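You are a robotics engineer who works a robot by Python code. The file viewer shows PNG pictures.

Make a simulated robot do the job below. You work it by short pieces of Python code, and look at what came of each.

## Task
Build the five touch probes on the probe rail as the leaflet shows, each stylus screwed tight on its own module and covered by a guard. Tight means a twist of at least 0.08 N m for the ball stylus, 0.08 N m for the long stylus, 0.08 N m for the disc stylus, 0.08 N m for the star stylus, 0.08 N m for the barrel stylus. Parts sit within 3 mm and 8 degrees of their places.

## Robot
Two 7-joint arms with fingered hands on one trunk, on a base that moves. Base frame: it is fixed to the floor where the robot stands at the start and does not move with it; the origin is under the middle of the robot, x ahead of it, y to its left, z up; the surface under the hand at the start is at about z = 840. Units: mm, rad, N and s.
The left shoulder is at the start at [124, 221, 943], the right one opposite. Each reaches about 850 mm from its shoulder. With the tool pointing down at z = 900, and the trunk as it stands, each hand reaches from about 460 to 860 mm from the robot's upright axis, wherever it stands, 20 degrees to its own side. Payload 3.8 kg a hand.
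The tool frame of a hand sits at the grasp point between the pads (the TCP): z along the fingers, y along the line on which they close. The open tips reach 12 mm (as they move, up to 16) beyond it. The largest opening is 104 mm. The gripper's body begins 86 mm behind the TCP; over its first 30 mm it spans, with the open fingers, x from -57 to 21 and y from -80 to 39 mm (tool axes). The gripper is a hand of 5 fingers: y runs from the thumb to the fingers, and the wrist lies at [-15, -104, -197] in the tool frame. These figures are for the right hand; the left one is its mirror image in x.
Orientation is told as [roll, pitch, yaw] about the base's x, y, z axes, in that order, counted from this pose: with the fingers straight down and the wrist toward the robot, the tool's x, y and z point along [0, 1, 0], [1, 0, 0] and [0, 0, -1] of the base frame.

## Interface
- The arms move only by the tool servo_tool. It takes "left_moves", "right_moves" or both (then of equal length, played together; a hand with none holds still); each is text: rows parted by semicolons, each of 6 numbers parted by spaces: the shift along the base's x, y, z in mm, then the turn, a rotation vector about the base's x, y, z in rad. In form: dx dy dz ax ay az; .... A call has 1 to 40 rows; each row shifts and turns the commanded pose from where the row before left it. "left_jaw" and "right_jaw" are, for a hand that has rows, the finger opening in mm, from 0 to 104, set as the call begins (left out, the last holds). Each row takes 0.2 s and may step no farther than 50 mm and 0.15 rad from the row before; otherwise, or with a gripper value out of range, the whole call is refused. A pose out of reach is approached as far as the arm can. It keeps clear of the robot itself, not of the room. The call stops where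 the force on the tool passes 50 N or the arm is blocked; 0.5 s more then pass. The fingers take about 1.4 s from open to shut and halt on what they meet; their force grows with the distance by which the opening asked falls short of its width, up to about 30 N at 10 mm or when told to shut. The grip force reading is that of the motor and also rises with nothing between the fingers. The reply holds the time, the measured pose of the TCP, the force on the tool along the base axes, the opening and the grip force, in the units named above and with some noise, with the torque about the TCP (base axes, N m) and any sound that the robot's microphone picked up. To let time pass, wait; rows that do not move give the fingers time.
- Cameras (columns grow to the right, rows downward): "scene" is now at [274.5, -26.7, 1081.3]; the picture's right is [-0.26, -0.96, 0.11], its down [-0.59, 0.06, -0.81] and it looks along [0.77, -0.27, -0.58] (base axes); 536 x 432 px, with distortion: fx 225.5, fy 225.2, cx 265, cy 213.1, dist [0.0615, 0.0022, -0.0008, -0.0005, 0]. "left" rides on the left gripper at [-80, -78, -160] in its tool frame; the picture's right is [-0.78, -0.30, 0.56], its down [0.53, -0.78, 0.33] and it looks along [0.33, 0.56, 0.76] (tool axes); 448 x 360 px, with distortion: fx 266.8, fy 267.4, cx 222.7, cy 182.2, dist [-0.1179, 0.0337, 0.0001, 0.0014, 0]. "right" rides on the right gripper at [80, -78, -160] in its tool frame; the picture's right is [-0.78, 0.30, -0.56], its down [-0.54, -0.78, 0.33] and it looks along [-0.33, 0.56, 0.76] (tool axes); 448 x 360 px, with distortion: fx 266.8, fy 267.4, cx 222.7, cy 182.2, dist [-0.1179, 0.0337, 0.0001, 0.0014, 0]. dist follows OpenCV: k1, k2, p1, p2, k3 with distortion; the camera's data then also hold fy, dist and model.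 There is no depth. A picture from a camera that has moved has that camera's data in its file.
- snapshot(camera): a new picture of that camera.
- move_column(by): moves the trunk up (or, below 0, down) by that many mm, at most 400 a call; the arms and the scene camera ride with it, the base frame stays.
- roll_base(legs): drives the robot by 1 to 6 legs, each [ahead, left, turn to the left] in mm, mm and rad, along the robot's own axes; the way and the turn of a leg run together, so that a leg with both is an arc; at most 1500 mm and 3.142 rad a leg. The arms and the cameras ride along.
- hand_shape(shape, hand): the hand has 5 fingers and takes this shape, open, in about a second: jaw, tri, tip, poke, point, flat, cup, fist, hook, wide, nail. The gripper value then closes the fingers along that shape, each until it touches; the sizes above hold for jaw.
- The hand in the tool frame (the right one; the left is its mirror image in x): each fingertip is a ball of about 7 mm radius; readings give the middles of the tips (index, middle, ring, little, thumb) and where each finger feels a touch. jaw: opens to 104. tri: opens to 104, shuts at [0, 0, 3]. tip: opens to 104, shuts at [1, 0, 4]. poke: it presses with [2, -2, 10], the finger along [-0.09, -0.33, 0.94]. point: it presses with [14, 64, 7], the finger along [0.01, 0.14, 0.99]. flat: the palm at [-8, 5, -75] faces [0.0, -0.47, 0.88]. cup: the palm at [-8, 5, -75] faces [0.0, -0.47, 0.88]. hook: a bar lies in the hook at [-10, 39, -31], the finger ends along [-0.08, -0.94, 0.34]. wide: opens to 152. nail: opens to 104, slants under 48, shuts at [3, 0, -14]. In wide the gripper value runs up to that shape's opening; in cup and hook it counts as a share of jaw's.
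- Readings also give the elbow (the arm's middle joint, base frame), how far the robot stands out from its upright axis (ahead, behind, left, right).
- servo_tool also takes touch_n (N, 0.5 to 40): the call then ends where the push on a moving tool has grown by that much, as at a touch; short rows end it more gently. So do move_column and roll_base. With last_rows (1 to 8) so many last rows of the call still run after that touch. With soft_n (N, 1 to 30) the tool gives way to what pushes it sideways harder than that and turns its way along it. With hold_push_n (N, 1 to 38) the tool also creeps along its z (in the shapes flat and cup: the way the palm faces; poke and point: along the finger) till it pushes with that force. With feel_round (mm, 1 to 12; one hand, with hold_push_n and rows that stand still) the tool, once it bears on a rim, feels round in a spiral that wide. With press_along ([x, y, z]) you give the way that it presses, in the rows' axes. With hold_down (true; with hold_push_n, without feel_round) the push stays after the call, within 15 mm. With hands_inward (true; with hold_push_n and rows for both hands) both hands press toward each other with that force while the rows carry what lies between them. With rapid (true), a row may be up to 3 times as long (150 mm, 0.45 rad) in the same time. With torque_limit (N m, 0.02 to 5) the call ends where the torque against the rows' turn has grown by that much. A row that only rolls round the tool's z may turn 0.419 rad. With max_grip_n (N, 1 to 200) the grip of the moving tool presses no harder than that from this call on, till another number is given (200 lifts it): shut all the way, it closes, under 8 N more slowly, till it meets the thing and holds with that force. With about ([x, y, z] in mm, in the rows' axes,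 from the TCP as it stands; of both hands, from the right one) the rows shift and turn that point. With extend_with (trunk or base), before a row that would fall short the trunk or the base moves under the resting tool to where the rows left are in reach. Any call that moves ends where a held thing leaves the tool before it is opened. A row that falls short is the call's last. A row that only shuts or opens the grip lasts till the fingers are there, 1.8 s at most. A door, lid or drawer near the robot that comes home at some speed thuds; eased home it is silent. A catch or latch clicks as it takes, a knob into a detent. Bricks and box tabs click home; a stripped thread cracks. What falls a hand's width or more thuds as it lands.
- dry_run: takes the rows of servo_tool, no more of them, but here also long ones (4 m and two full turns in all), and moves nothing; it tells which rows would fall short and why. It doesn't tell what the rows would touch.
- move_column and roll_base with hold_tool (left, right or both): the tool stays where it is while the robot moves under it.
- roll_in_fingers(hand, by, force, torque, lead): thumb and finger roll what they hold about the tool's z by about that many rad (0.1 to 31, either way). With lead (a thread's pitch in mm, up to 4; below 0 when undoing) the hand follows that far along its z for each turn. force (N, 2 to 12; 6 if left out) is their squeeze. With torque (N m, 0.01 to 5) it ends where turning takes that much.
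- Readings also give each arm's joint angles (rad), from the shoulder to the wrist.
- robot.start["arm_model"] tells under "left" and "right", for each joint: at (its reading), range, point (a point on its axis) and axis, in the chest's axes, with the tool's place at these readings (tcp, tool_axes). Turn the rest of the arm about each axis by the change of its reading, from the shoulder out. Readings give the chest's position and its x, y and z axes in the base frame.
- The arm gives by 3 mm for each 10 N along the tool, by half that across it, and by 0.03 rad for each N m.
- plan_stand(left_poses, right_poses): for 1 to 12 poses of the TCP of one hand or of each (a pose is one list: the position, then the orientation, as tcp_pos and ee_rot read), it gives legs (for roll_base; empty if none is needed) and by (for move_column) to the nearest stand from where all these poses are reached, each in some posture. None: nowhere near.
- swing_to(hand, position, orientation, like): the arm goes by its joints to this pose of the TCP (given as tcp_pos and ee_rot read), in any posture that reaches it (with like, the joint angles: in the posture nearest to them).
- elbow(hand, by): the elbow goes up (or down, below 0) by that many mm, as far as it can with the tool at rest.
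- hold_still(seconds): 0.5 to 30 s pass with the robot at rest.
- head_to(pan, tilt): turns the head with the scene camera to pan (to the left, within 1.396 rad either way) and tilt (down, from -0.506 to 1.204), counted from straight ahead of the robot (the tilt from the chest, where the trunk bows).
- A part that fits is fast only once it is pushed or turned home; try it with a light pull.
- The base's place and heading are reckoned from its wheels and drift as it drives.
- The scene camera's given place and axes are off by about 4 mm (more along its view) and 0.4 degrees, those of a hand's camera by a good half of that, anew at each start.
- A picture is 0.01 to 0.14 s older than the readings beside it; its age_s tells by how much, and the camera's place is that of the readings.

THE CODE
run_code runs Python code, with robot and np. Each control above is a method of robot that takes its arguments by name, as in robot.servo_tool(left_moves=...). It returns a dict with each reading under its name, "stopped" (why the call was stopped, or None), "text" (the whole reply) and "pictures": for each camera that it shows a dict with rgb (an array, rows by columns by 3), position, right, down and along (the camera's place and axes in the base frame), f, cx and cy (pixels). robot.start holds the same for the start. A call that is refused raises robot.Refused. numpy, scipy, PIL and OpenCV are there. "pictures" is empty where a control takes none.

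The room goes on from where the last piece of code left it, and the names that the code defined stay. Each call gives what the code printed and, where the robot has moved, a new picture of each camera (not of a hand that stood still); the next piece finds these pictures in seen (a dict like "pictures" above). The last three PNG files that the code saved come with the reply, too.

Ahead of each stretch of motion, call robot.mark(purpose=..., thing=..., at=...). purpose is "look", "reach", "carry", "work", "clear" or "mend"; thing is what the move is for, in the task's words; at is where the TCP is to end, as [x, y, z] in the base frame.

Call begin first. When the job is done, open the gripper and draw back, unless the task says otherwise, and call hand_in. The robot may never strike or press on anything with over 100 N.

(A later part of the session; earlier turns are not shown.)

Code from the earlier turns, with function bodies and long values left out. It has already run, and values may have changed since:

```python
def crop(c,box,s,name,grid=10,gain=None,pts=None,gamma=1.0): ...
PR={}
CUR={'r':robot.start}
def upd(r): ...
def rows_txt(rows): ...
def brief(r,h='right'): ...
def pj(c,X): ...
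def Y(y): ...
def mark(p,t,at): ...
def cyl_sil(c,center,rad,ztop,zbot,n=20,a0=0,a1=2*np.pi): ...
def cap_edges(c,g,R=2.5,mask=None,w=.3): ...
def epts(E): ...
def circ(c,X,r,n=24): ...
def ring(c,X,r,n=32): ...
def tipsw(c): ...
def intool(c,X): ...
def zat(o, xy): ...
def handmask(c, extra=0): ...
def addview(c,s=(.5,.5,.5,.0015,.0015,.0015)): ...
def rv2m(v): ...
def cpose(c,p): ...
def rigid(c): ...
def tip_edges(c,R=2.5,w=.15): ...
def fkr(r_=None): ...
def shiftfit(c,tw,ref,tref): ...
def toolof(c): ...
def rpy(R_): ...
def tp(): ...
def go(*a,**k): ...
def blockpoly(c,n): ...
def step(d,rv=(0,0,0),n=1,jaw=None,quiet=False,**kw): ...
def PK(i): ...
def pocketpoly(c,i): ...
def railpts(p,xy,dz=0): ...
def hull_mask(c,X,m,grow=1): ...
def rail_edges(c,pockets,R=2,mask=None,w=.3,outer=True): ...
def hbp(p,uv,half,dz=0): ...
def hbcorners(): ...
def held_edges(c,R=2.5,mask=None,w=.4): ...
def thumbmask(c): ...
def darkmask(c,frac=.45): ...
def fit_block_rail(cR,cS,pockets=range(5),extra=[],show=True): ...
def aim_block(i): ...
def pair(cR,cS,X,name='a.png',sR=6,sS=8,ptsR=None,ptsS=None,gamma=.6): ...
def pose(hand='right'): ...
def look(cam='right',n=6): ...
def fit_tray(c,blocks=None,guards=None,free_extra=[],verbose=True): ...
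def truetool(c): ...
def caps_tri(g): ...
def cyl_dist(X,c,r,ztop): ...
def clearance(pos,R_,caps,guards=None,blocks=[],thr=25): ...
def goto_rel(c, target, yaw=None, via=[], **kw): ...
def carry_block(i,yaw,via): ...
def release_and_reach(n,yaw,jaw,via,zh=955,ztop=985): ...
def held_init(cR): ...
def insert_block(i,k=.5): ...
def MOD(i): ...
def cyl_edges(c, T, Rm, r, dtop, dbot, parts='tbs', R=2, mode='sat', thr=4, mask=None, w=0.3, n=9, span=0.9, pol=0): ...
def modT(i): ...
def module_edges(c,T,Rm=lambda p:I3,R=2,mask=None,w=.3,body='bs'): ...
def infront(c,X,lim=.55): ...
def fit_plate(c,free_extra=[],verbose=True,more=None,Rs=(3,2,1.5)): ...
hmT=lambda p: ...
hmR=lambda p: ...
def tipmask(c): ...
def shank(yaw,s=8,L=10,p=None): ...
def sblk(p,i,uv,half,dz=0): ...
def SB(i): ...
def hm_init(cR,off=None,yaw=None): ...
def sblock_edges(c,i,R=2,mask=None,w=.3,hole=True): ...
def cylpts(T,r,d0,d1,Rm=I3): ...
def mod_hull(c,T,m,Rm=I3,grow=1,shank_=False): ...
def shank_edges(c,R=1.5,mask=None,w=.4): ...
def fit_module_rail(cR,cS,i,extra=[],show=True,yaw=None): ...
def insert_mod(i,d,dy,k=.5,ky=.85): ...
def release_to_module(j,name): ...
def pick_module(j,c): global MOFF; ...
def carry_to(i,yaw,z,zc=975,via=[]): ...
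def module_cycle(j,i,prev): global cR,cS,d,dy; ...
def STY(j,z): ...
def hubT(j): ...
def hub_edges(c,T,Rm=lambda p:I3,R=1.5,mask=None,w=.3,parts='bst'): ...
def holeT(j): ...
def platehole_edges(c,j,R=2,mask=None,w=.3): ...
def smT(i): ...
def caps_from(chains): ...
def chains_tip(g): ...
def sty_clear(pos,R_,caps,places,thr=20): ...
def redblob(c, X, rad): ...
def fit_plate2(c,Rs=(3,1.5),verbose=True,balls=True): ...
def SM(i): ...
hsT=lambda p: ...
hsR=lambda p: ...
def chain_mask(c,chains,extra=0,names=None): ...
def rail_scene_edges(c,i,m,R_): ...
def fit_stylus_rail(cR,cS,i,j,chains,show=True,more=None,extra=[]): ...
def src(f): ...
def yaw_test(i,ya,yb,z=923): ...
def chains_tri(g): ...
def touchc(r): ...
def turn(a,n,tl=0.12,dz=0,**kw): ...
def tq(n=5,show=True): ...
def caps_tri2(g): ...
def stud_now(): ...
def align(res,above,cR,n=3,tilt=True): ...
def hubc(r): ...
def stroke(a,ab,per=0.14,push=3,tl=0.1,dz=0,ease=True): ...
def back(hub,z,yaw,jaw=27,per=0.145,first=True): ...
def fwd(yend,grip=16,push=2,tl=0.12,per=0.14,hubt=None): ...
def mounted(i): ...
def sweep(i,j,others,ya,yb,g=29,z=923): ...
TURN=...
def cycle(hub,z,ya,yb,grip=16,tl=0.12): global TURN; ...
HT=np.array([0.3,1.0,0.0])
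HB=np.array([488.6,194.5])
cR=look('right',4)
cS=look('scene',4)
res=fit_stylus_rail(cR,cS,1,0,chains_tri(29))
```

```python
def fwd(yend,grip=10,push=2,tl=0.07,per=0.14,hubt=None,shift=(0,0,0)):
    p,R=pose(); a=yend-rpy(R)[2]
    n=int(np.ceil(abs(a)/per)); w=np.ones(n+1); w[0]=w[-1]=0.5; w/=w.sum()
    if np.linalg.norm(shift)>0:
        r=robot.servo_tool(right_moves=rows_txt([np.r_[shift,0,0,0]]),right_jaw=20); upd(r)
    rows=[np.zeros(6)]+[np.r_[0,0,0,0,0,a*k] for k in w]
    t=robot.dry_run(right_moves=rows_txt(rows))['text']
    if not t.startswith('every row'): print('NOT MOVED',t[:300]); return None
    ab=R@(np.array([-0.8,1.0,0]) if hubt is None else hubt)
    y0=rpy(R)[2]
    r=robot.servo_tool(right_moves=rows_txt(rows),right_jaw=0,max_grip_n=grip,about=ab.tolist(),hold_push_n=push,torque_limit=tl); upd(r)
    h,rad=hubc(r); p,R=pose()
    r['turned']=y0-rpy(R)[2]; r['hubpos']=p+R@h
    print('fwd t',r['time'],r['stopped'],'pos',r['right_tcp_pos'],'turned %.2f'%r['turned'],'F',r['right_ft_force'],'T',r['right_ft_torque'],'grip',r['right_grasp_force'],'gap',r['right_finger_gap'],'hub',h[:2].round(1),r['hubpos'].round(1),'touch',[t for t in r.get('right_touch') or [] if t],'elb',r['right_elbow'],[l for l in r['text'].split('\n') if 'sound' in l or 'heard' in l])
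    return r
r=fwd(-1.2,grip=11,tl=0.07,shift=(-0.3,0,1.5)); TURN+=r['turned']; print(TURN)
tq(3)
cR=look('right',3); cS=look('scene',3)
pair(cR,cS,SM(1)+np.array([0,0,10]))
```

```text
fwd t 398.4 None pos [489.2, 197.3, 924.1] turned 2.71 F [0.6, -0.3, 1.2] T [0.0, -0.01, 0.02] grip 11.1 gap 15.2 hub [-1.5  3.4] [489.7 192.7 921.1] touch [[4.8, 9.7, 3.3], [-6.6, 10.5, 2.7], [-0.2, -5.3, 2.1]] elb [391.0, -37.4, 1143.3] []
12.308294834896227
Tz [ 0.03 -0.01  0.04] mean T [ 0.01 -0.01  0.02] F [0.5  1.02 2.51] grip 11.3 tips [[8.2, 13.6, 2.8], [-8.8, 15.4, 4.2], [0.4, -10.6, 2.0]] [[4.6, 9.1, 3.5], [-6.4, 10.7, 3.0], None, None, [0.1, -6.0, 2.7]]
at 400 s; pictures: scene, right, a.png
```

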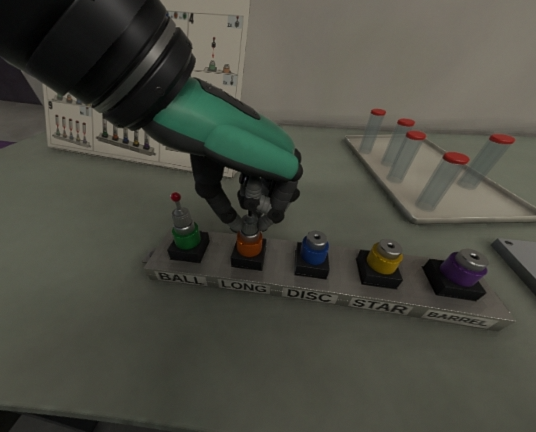

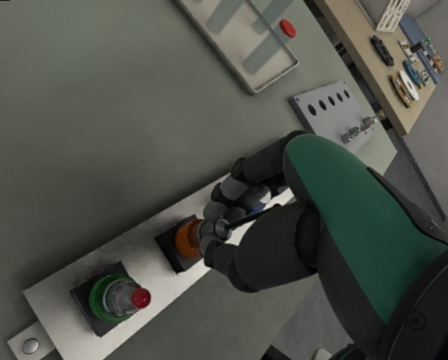

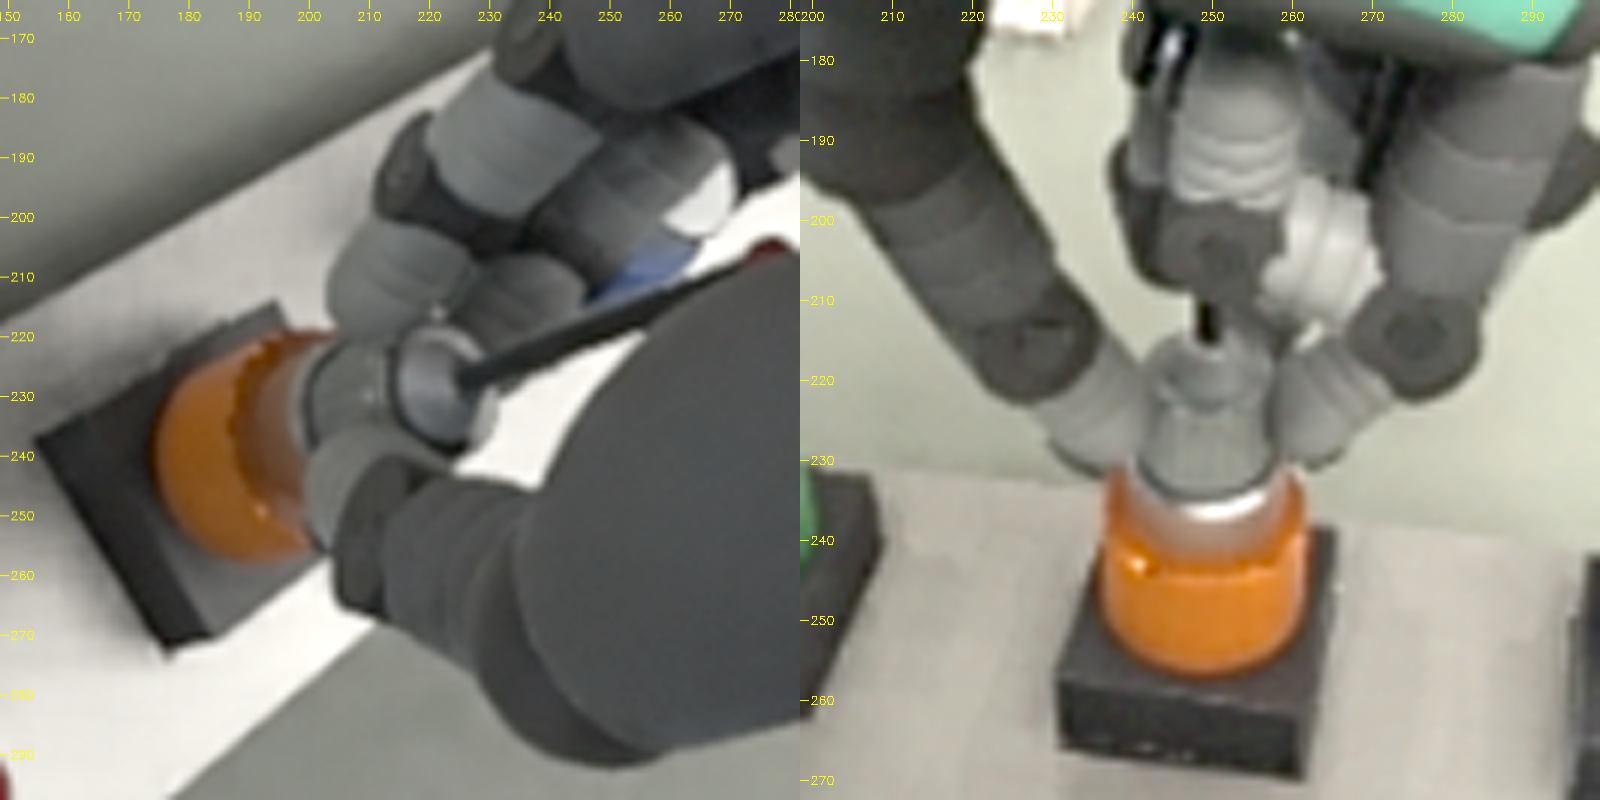

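```python
def cycle(hub,z,ya,yb,grip=11,tl=0.07):
    global TURN
    r=back(hub,z,ya)
    if r is None or r['stopped']: return 'back failed'
    p,R=pose(); pn=np.r_[hub[:2],0]-R@HT; pn[2]=z; e=pn-p
    r=fwd(yb,grip=grip,tl=tl,shift=e if np.linalg.norm(e)>1.8 else (0,0,0))
    if r is None: return 'fwd failed'
    TURN+=r['turned']; print('TURN %.1f'%TURN)
    if r['stopped']: return r['stopped']
    if r['right_finger_gap']<7 or np.hypot(*(r['hubpos'][:2]-hub))>3.5: return 'grip odd'
    if r['right_ft_torque'][2]>0.055 and tq(3)[0][2]>0.05: return 'torque high'
    return None
s=cycle(HB,924.3,1.5,-1.2); print(s)
tq(3)
cR=look('right',3); cS=look('scene',3)
pair(cR,cS,SM(1)+np.array([0,0,10]))
```

```text
back t 405.5 None pos [487.8, 193.7, 925.2] err [-1.7 -0.7  0.9] rot [-0.002, 0.002, 1.501] F [0.1, 0.1, 0.2] gap 27.8 elb [391.8, -205.0, 1012.5] q6 -1.248
fwd t 412.3 None pos [489.2, 196.4, 921.2] turned 2.70 F [-1.5, 1.4, 0.4] T [0.03, 0.02, 0.04] grip 10.6 gap 9.8 hub [-1.4  1.7] [489.2 193.8 917.9] touch [[6.1, 7.6, 4.0], [-6.2, 8.2, 2.6], [0.3, -6.8, 2.6]] elb [393.6, -37.2, 1137.9] []
TURN 15.0
None
Tz [0.04 0.   0.02] mean T [0.02 0.03 0.02] F [-0.68  1.12  1.15] grip 11.0 tips [[8.8, 11.0, 3.8], [-10.1, 12.5, 2.9], [-0.5, -12.1, 2.7]] [[6.0, 8.4, 3.5], [-6.1, 8.0, 3.4], None, None, [0.3, -6.6, 2.8]]
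at 414 s; pictures: scene, right, a.png
```

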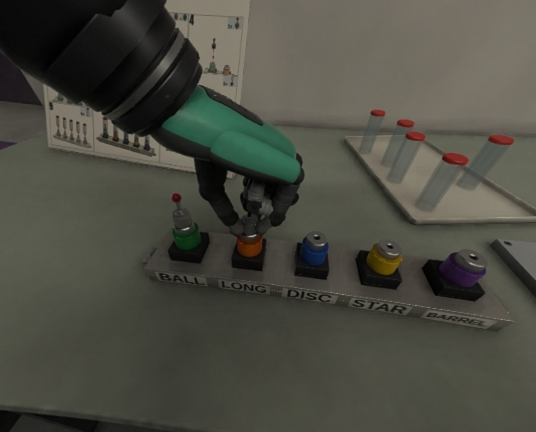

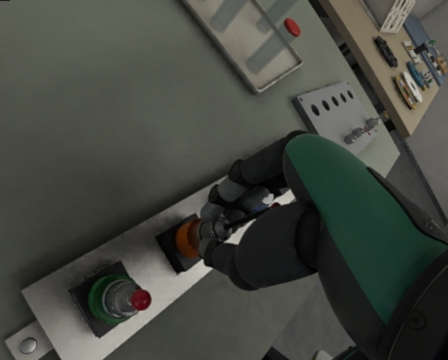

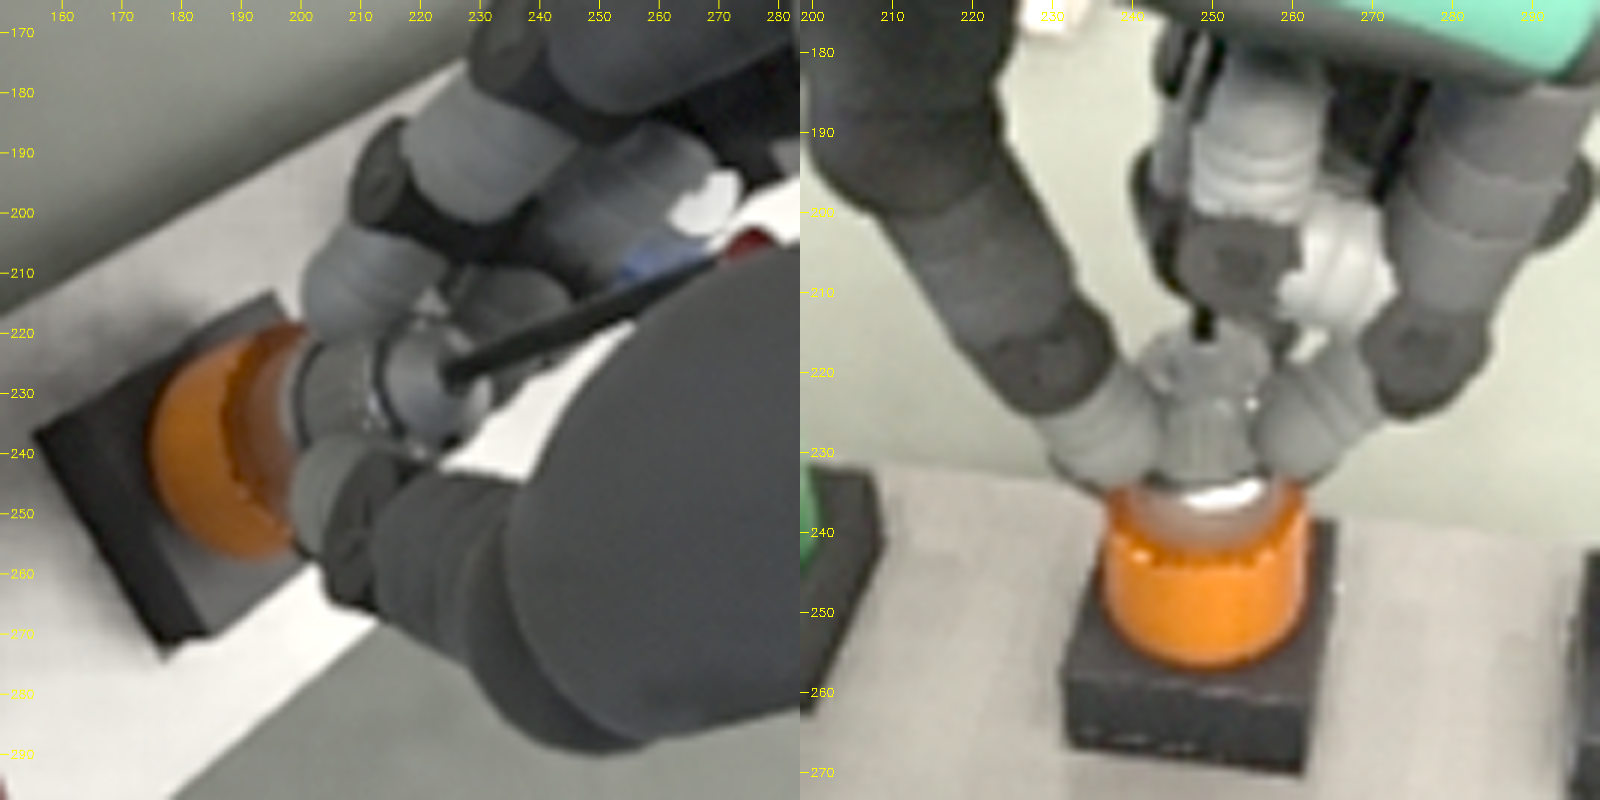

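```python
t=robot.dry_run(right_moves=rows_txt([np.r_[0,0,0,0,0,-0.06]]*9))['text']; print(t[:200])
if t.startswith('every row'):
    p,R=pose()
    r=stroke(-0.5,R@np.array([-1.4,1.7,0]),per=0.06,push=2,tl=0.06); TURN+=rpy(R)[2]-rpy(pose()[1])[2]
    tq(4); print(TURN)
```

```text
every row is in reach
right fingertips at the last pose, as now bent (base frame): [[497.0, 183.0, 916.0], [480.0, 185.0, 917.0], [467.0, 204.0, 986.0], [455.0, 207.0, 991.0], [492.0, 208.0, 917.0]]
t 416.4 None pos [491.1, 194.6, 921.4] rot [0.0, 0.005, -1.696] F [-1.7, 0.4, 1.2] T [0.05, -0.01, 0.01] grip 11.1 gap 9.2 hub [-1.8  1.6] elb [380.4, -8.1, 1153.5] []
Tz [0.02 0.01 0.04 0.02] mean T [-0.01  0.    0.02] F [-0.32  0.82  1.54] grip 11.2 tips [[8.3, 10.9, 4.5], [-10.1, 12.5, 2.9], [-0.5, -12.1, 2.7]] [[5.9, 8.5, 4.8], [-6.1, 9.2, 2.7], None, None, [-0.3, -7.0, 2.3]]
15.507943481365086
at 419 s; pictures: scene, right
```

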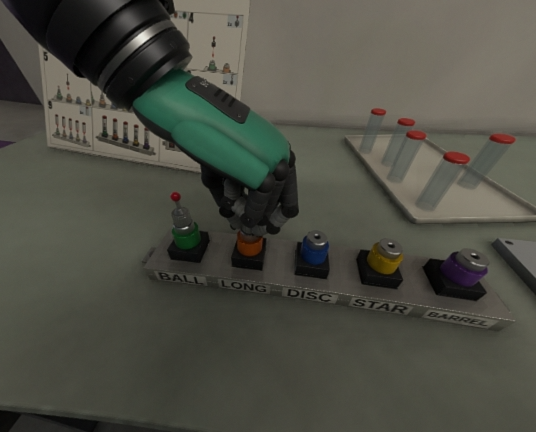

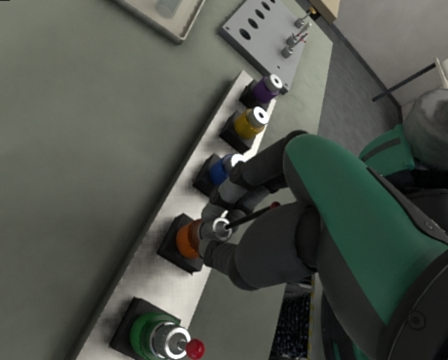

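```python
def cycle(hub,z,ya,yb,grip=11,tl=0.07,meas=None):
    global TURN
    r=back(hub,z,ya)
    if r is None or r['stopped']: return 'back failed'
    if meas:
        cR=look('right',3); cS=look('scene',3)
        import io,contextlib
        with contextlib.redirect_stdout(io.StringIO()):
            res=fit_stylus_rail(cR,cS,meas[0],meas[1],chains_tri(29))
        print('   gap %.2f'%(PR['hs'][2]-14.7-SM(meas[0])[2]),'hs',PR['hs'].round(3))
    p,R=pose(); pn=np.r_[hub[:2],0]-R@HT; pn[2]=z; e=pn-p
    r=fwd(yb,grip=grip,tl=tl,shift=e if np.linalg.norm(e)>1.8 else (0,0,0))
    if r is None: return 'fwd failed'
    TURN+=r['turned']; print('TURN %.1f'%TURN)
    if r['stopped']: return r['stopped']
    if r['right_finger_gap']<7 or np.hypot(*(r['hubpos'][:2]-hub))>3.5: return 'grip odd'
    if r['right_ft_torque'][2]>0.055 and tq(3)[0][2]>0.05: return 'torque high'
    return None
s=cycle(HB,924.0,1.5,-1.6,meas=(1,0)); print(s)
tq(3)
```

```text
NOT MOVED right hand would fall short: row 4, 5, 6, 7, 8, 9, 10, 11, 12, 13, 14, 15, 16, 17, 18, 19, 20, 21, 22, 23, 24 (row 4: joint 1, 7 at its end (1 is at the shoulder); short by 2.0 mm and 0.052 rad; another posture of the arm reaches the last pose; with extend_with the robot looks for a place from which
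back failed
Tz [-0.01 -0.02  0.03] mean T [ 0.02 -0.01  0.  ] F [0.09 0.98 1.57] grip 10.8 tips [[8.3, 10.9, 4.5], [-10.1, 12.5, 2.9], [-0.5, -12.1, 2.7]] [[4.5, 7.9, 4.2], [-6.3, 9.4, 2.9], None, None, [0.4, -6.3, 2.6]]
at 420 s; pictures: scene
```

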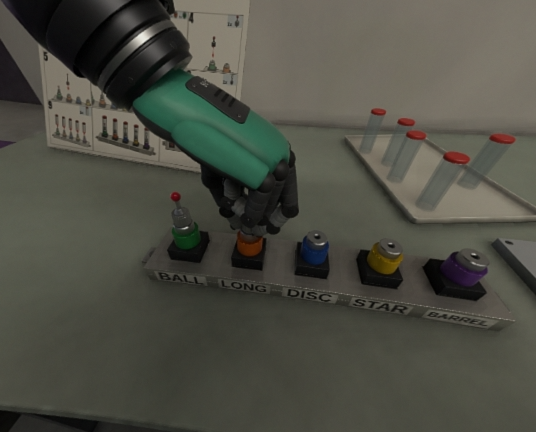

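```python
s=cycle(HB,924.0,1.4,-1.55,meas=(1,0)); print(s)
tq(3)
```

```text
back t 426.2 None pos [488.9, 194.5, 921.5] err [ 0.2  1.2 -2.6] rot [-0.004, -0.004, 1.4] F [0.5, -0.2, 0.2] gap 26.0 elb [391.8, -209.9, 1015.4] q6 -1.211
   gap 2.84 hs [488.82 193.96 927.75  -0.01  -0.03]
fwd t 433.3 None pos [489.9, 195.9, 924.1] turned 2.96 F [-0.9, -1.8, 2.0] T [-0.02, 0.02, 0.02] grip 11.4 gap 9.9 hub [ 0.2 -2.7] [490.9 197.9 921. ] touch [[5.4, 5.4, 4.8], [-5.5, 4.3, 6.1], [0.5, -9.9, 2.1]] elb [380.5, -16.4, 1153.2] []
TURN 18.5
grip odd
Tz [0.01 0.   0.05] mean T [-0.02  0.02  0.02] F [-0.56 -1.05  1.31] grip 11.0 tips [[9.2, 8.0, 4.2], [-8.8, 8.0, 3.8], [-1.0, -16.7, 3.9]] [[5.2, 6.0, 3.2], [-5.5, 4.9, 5.5], None, None, [0.1, -9.8, 1.1]]
at 435 s; pictures: scene, right, a.png
```

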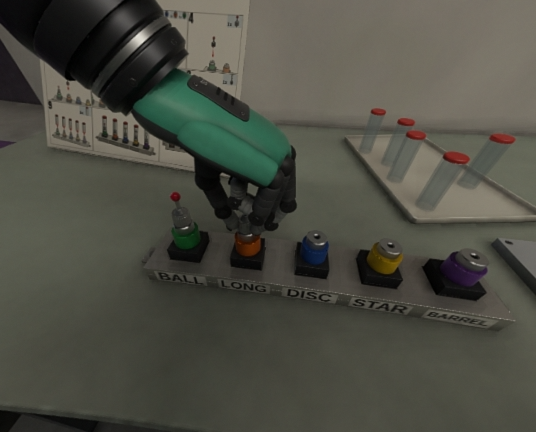

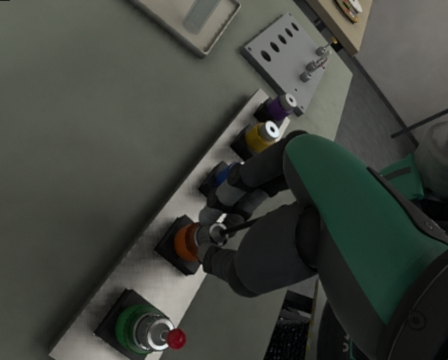

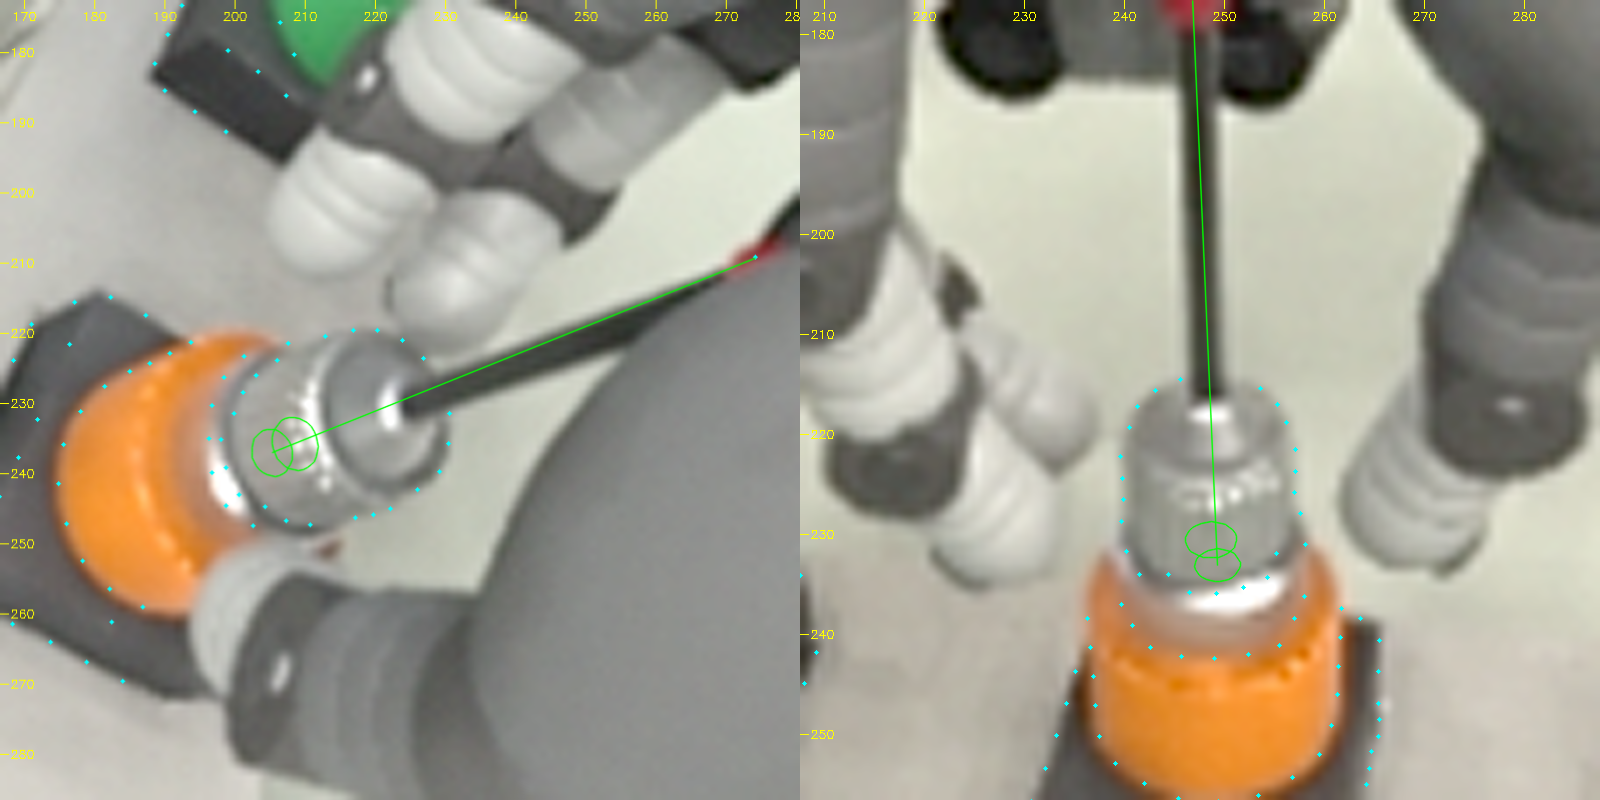

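```python
s=cycle(HB,924.0,1.4,-1.55,meas=(1,0)); print(s)
tq(3)
```

```text
back t 440.7 None pos [490.1, 194.2, 921.0] err [ 1.1  0.9 -2.6] rot [-0.004, -0.004, 1.407] F [1.3, -0.4, -0.7] gap 28.4 elb [390.4, -208.6, 1018.3] q6 -1.199
   gap 1.45 hs [489.46 194.91 926.32  -0.    -0.02]
fwd t 444.9 stopped in row 8 (right hand): the torque grew by the amount asked; the commanded pose is now the measured one pos [487.8, 194.8, 923.2] turned 0.67 F [-1.2, 0.9, 0.9] T [-0.01, 0.0, 0.08] grip 10.8 gap 11.8 hub [-1.1  0.7] [489.  194.7 919.6] touch [[5.6, 7.6, 2.8], [-5.8, 7.8, 4.0], [-0.5, -6.6, 1.3]] elb [379.0, -208.9, 1052.8] []
TURN 19.1
stopped in row 8 (right hand): the torque grew by the amount asked; the commanded pose is now the measured one
Tz [0.07 0.09 0.06] mean T [-0.01  0.    0.07] F [-0.44 -0.06  1.23] grip 11.3 tips [[9.7, 10.7, 3.1], [-8.8, 11.7, 3.3], [-0.2, -12.7, 2.4]] [[5.5, 8.4, 3.2], [-5.8, 7.1, 3.9], None, None, [1.8, -8.5, 3.4]]
at 446 s; pictures: scene, right, a.png
```

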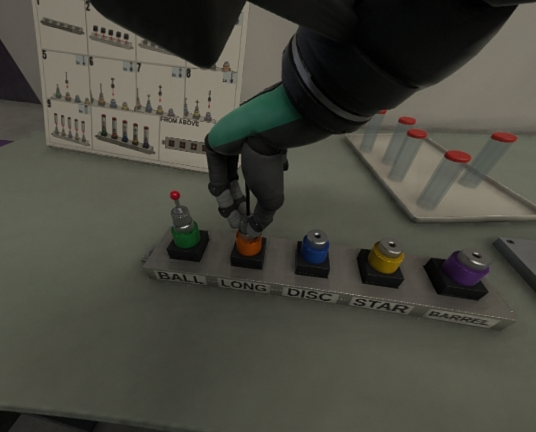

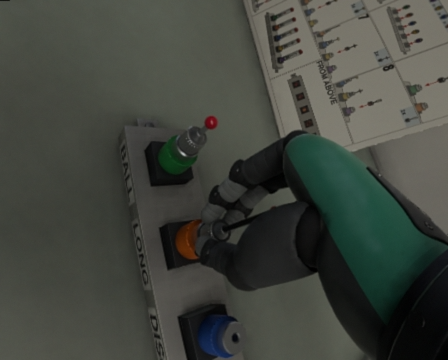

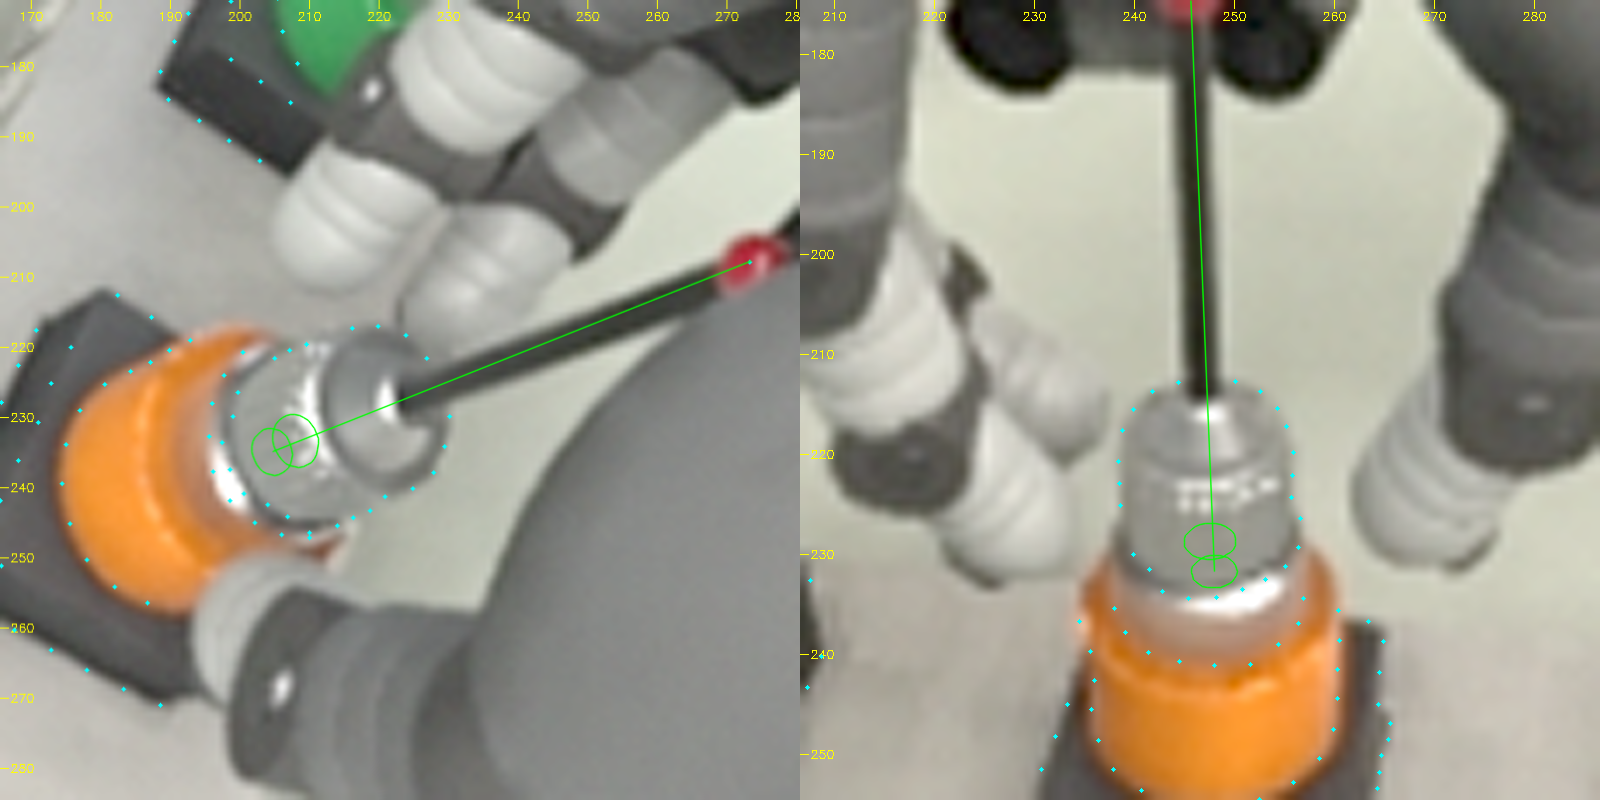

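```python
def tighten(a=0.45,grip=18,tl=0.085):
    p,R=pose(); h=hubc(CUR['r'])[0]; h[2]=0
    n=int(a/0.04)
    rows=[np.zeros(6)]+[np.r_[0,0,0,0,0,-a/n]]*n
    t=robot.dry_run(right_moves=rows_txt(rows))['text']
    if not t.startswith('every row'): print('NOT MOVED',t[:300]); return None
    r=robot.servo_tool(right_moves=rows_txt(rows),right_jaw=0,max_grip_n=grip,about=(R@h).tolist(),hold_push_n=2,torque_limit=tl); upd(r)
    print('tighten',r['stopped'],'turned %.2f'%(rpy(R)[2]-rpy(pose()[1])[2]),'T',r['right_ft_torque'],'F',r['right_ft_force'],'grip',r['right_grasp_force'],'hub',hubc(r)[0][:2].round(1),[l for l in r['text'].split('\n') if 'sound' in l or 'heard' in l])
    return tq(4)
tighten()
cR=look('right',3); cS=look('scene',3)
pair(cR,cS,SM(1)+np.array([0,0,10]))
```

```text
tighten None turned 0.45 T [0.03, -0.01, 0.08] F [0.1, 1.9, 0.8] grip 18.1 hub [-4.1  1.3] []
Tz [0.09 0.06 0.1  0.1 ] mean T [ 0.01 -0.01  0.09] F [-0.3   1.33  1.3 ] grip 18.0 tips [[7.8, 8.7, 3.0], [-10.8, 13.6, 4.6], [-2.5, -12.7, 1.8]] [[3.8, 5.7, 2.9], [-8.0, 9.2, 4.2], None, None, [-2.3, -7.4, 2.6]]
at 452 s; pictures: scene, right, a.png
```

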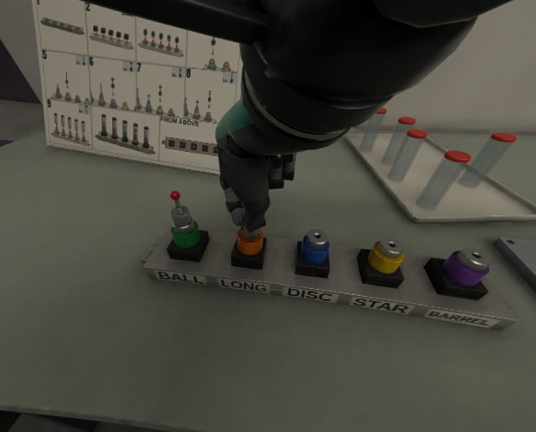

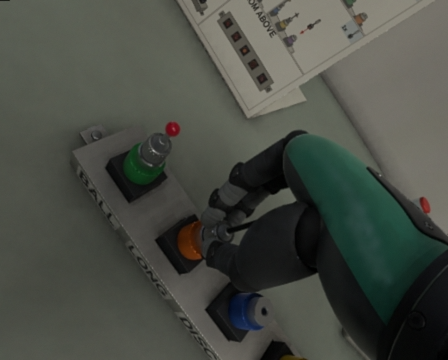

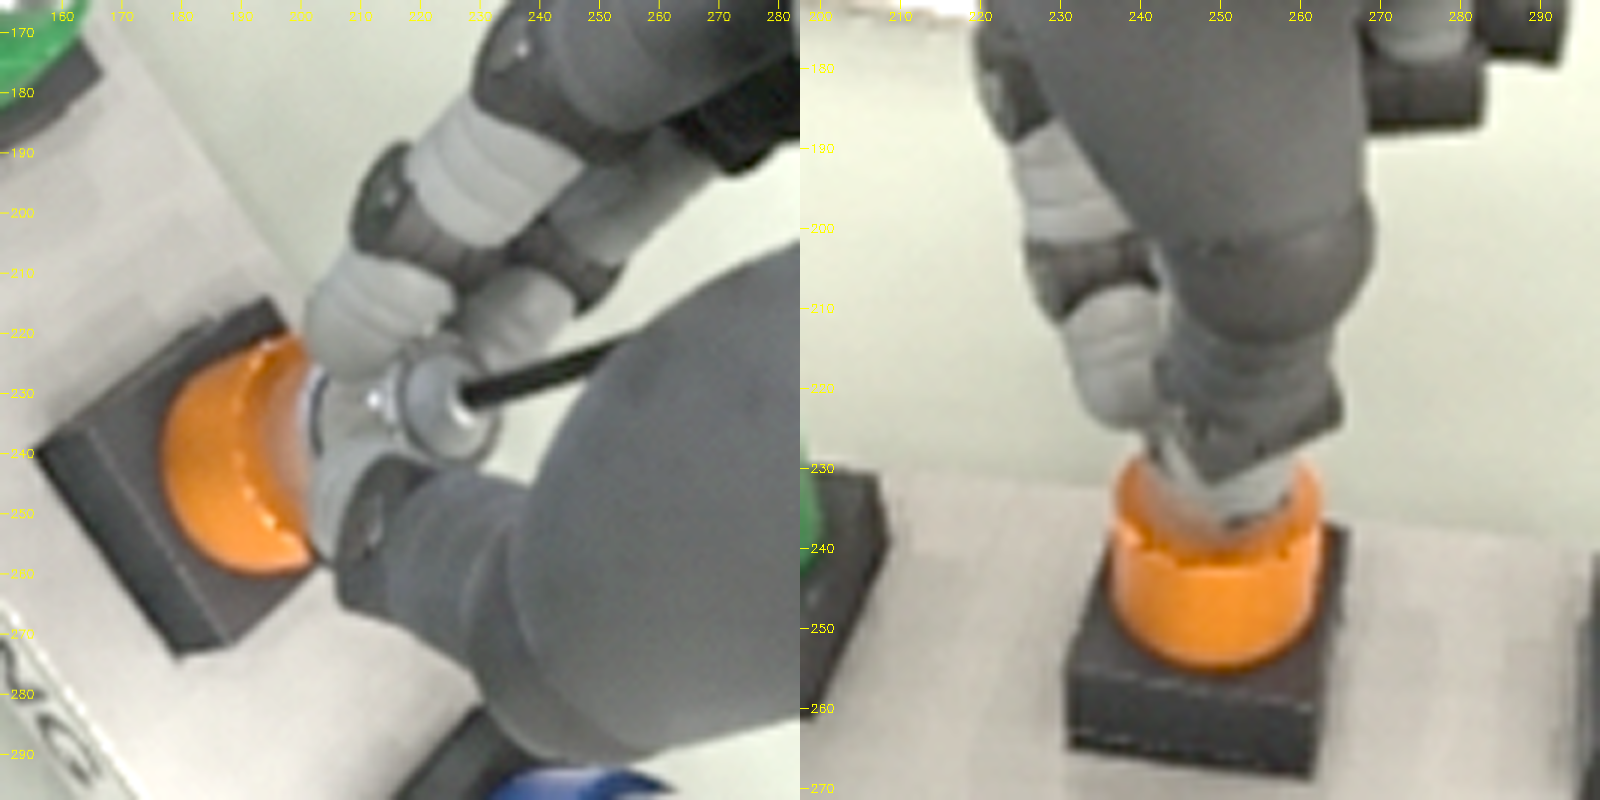

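```python
tighten(a=0.36,grip=18,tl=0.06)
cR=look('right',3); cS=look('scene',3)
pair(cR,cS,SM(1)+np.array([0,0,10]))
```

```text
tighten None turned 0.37 T [0.0, -0.03, 0.0] F [0.9, -0.4, 0.5] grip 16.2 hub [-1.6  4.8] []
Tz [0.   0.01 0.   0.02] mean T [ 0.   -0.01  0.01] F [ 2.38 -0.1   2.39] grip 8.2 tips [[9.8, 6.3, 5.1], [-8.9, 0.5, 2.6], [2.2, -1.2, 1.8]] None
at 458 s; pictures: scene, right, a.png
```

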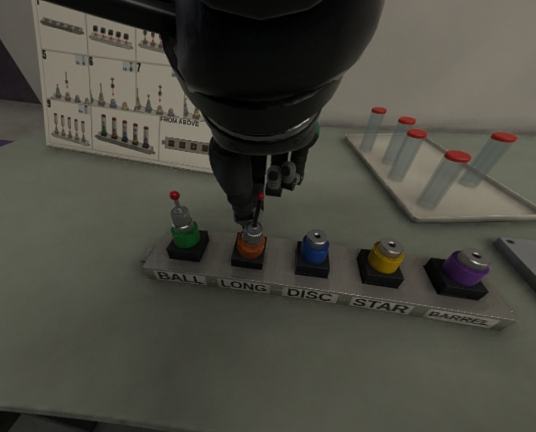

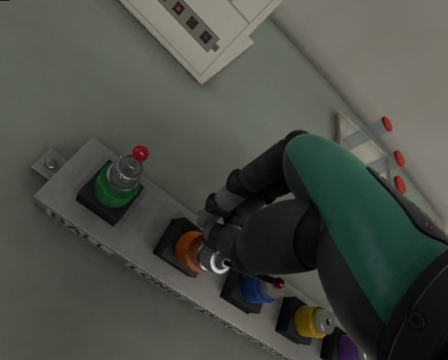

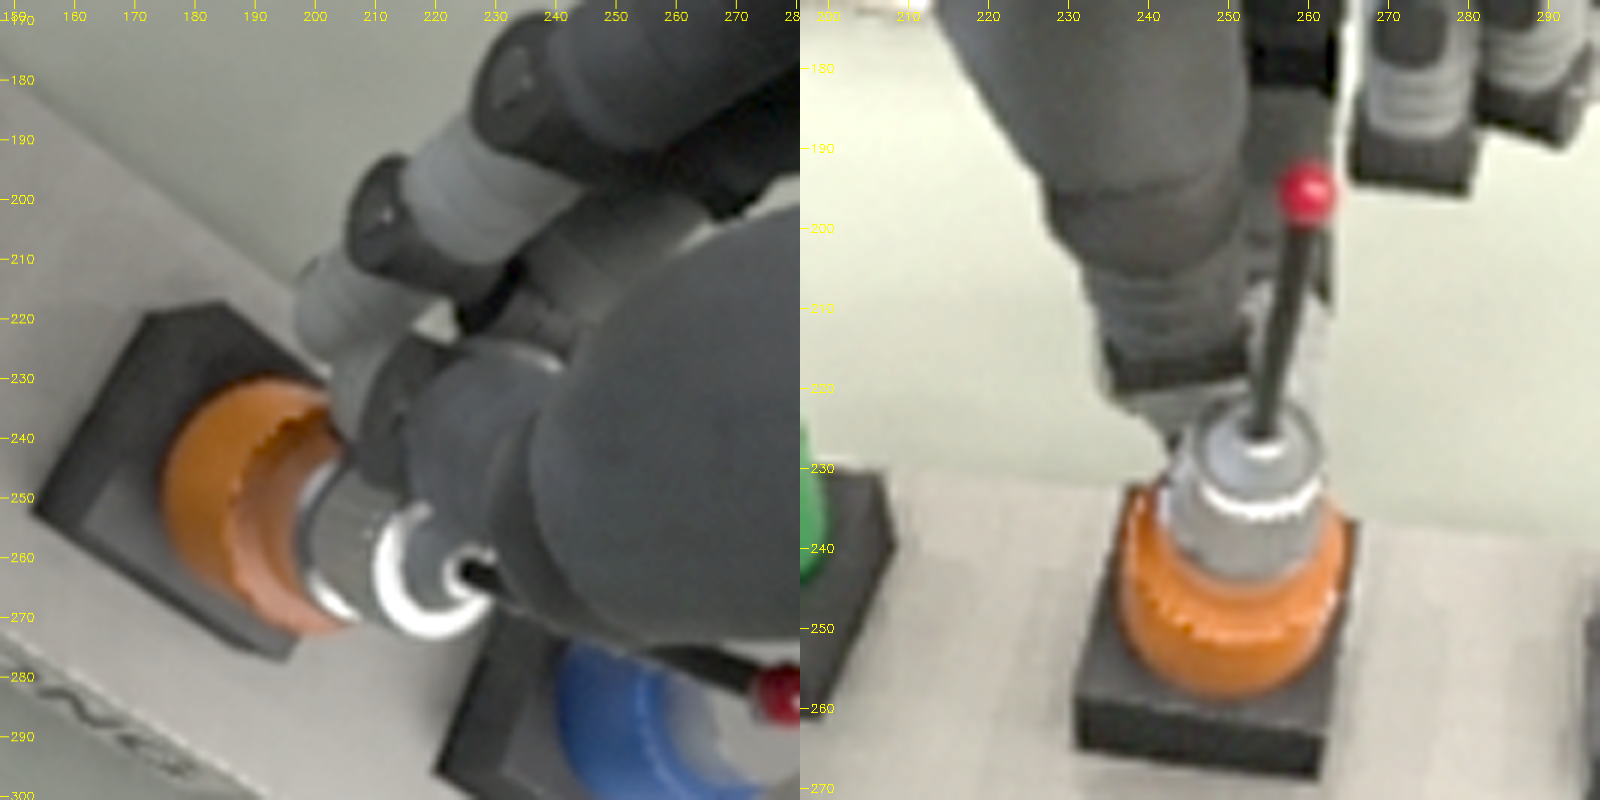

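```python
cR=look('right',6); cS=look('scene',6)
crop(cS,(222,180,292,275),10,'b.png',gamma=0.5)
crop(cR,(145,185,300,305),7,'c.png',gamma=0.5)
import io,contextlib
from scipy.optimize import least_squares
# view offsets from the block and the green probe
for c,s in ((cR,(1.5,1.5,1.5,0.002,0.002,0.002)),(cS,(0.7,0.7,0.7,0.002,0.002,0.002))): addview(c,s)
PR[cR['vp']][:3]=[1.5,0.5,-1.0]
def tri2(obs,x0):
    s=least_squares(lambda X:np.concatenate([np.ravel(pj(c,X))-np.array(uv) for c,uv in obs]),x0); return s.x,s.fun
print('green ball',tri2([(cR,(141,153)),(cS,(174.3,195.3))],[500,260,945]))
ball=tri2([(cR,(278.5,283)),(cS,(259.8,195.5))],[470,190,970]); hub=tri2([(cR,(221.5,263)),(cS,(254,227))],[480,190,925])
print(ball,hub)
tt,Rt=truetool(cR); print(tt,pose()[0],rpy(Rt))
print('in tool',Rt.T@(ball[0]-tt),Rt.T@(hub[0]-tt))
ax=ball[0]-hub[0]; print(np.linalg.norm(ax),ax/np.linalg.norm(ax))
print(CUR['r']['right_fingertips'],CUR['r']['right_finger_gap'])
```

```text
green ball (array([505.14, 268.67, 944.03]), array([ 0.16, -0.05, -0.2 ,  0.22]))
(array([456.97, 183.95, 978.4 ]), array([ 0.46, -0.18, -0.41,  0.64])) (array([471.26, 189.31, 929.09]), array([ 1.04, -0.39, -0.98,  1.29]))
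[491.44 196.14 923.22] [489.94 195.64 924.22] [-0.   -0.   -0.08]
in tool [-15.02 -33.39 -55.15] [ -8.43 -19.58  -5.85]
51.61917138402176 [-0.28 -0.1   0.96]
[[10.3, 6.6, 5.0], [-9.0, -0.4, 2.9], [-24.8, -5.5, -59.9], [-35.6, -6.6, -65.4], [1.8, -1.3, 2.1]] 0.0
at 458 s; pictures: b.png, c.png
```

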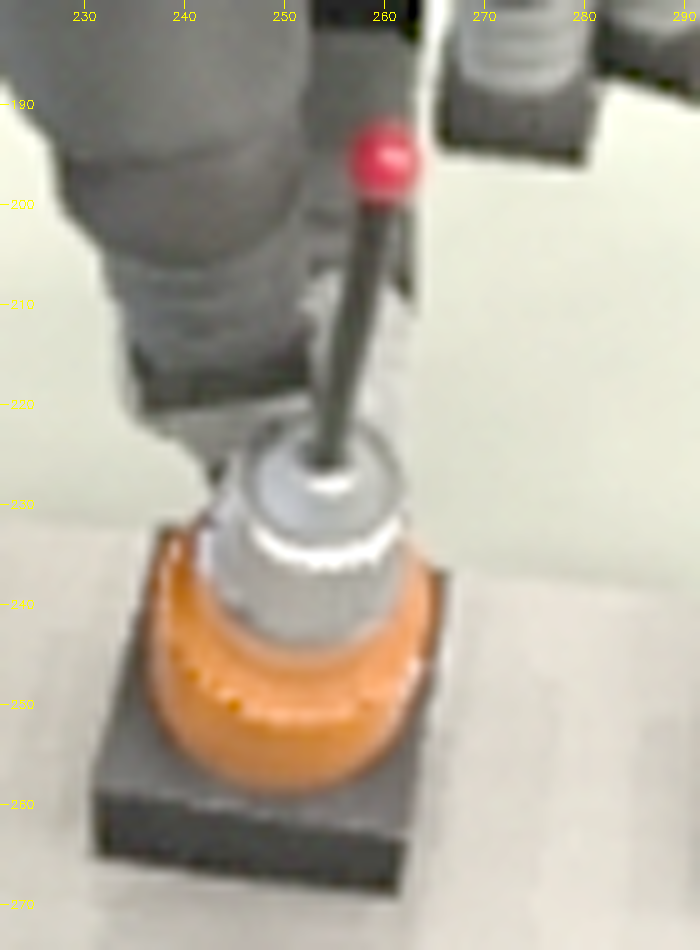

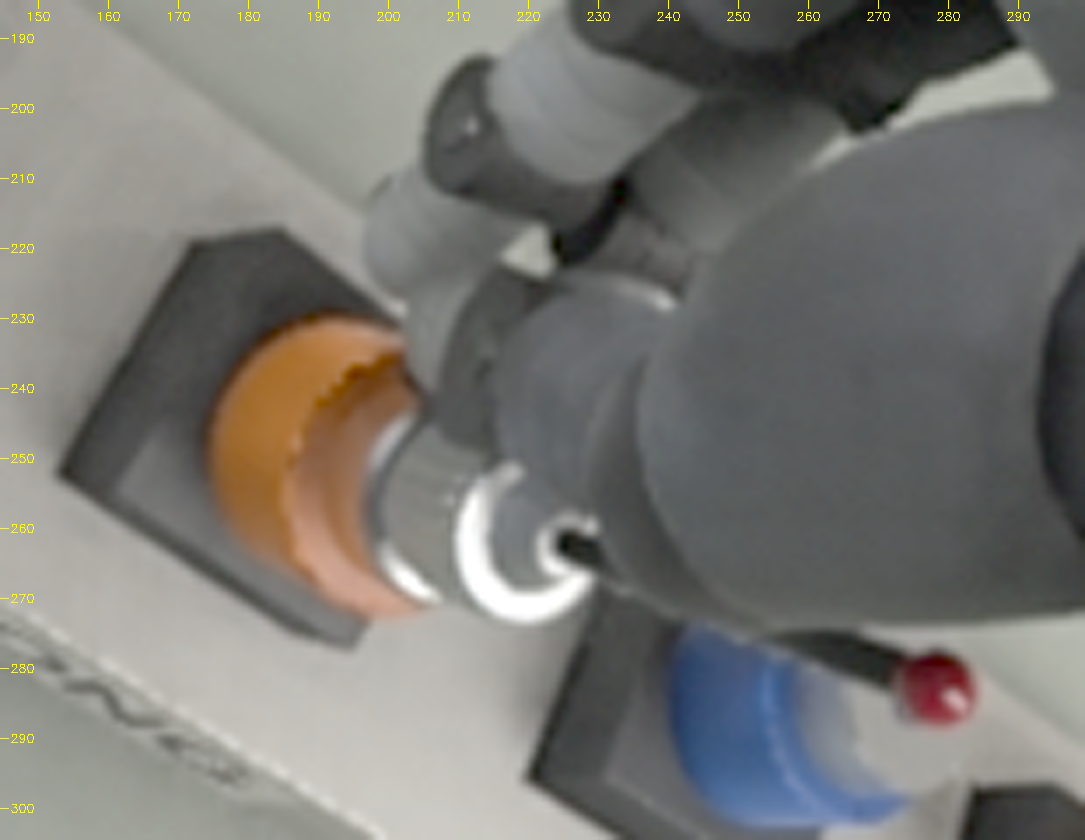

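```python
mark('mend','long stylus',[509,213,926])
rows=[np.r_[2,1.2,0.5,0,0,0]]+[np.r_[3,2.4,0.3,0,0,0]]*6+[np.r_[1,2,0,0,0,0]]
r=robot.servo_tool(right_moves=rows_txt(rows)); upd(r); brief(r)
print([l for l in r['text'].split('\n') if 'sound' in l or 'heard' in l])
cR=look('right',4); cS=look('scene',4)
crop(cS,(215,160,292,275),8,'b.png',gamma=0.5)
crop(cR,(145,185,330,325),6,'c.png',gamma=0.5)
```

```text
t 458.9 stopped stopped in row 4 (right hand): the held thing left the tool; the commanded pose is now the measured one | pos [493.6, 198.2, 921.1] rot [-0.002, 0.0, -0.077] F [-0.8, -0.3, 0.0] T [0.04, 0.0, -0.01] gap 0.0 grip 7.2
    right joints allow a turn about the tool's z of: [1.92, -4.014]
    stopped in row 4 (right hand): the held thing left the tool; the commanded pose is now the measured one
[]
at 459 s; pictures: scene, right, b.png, c.png
```

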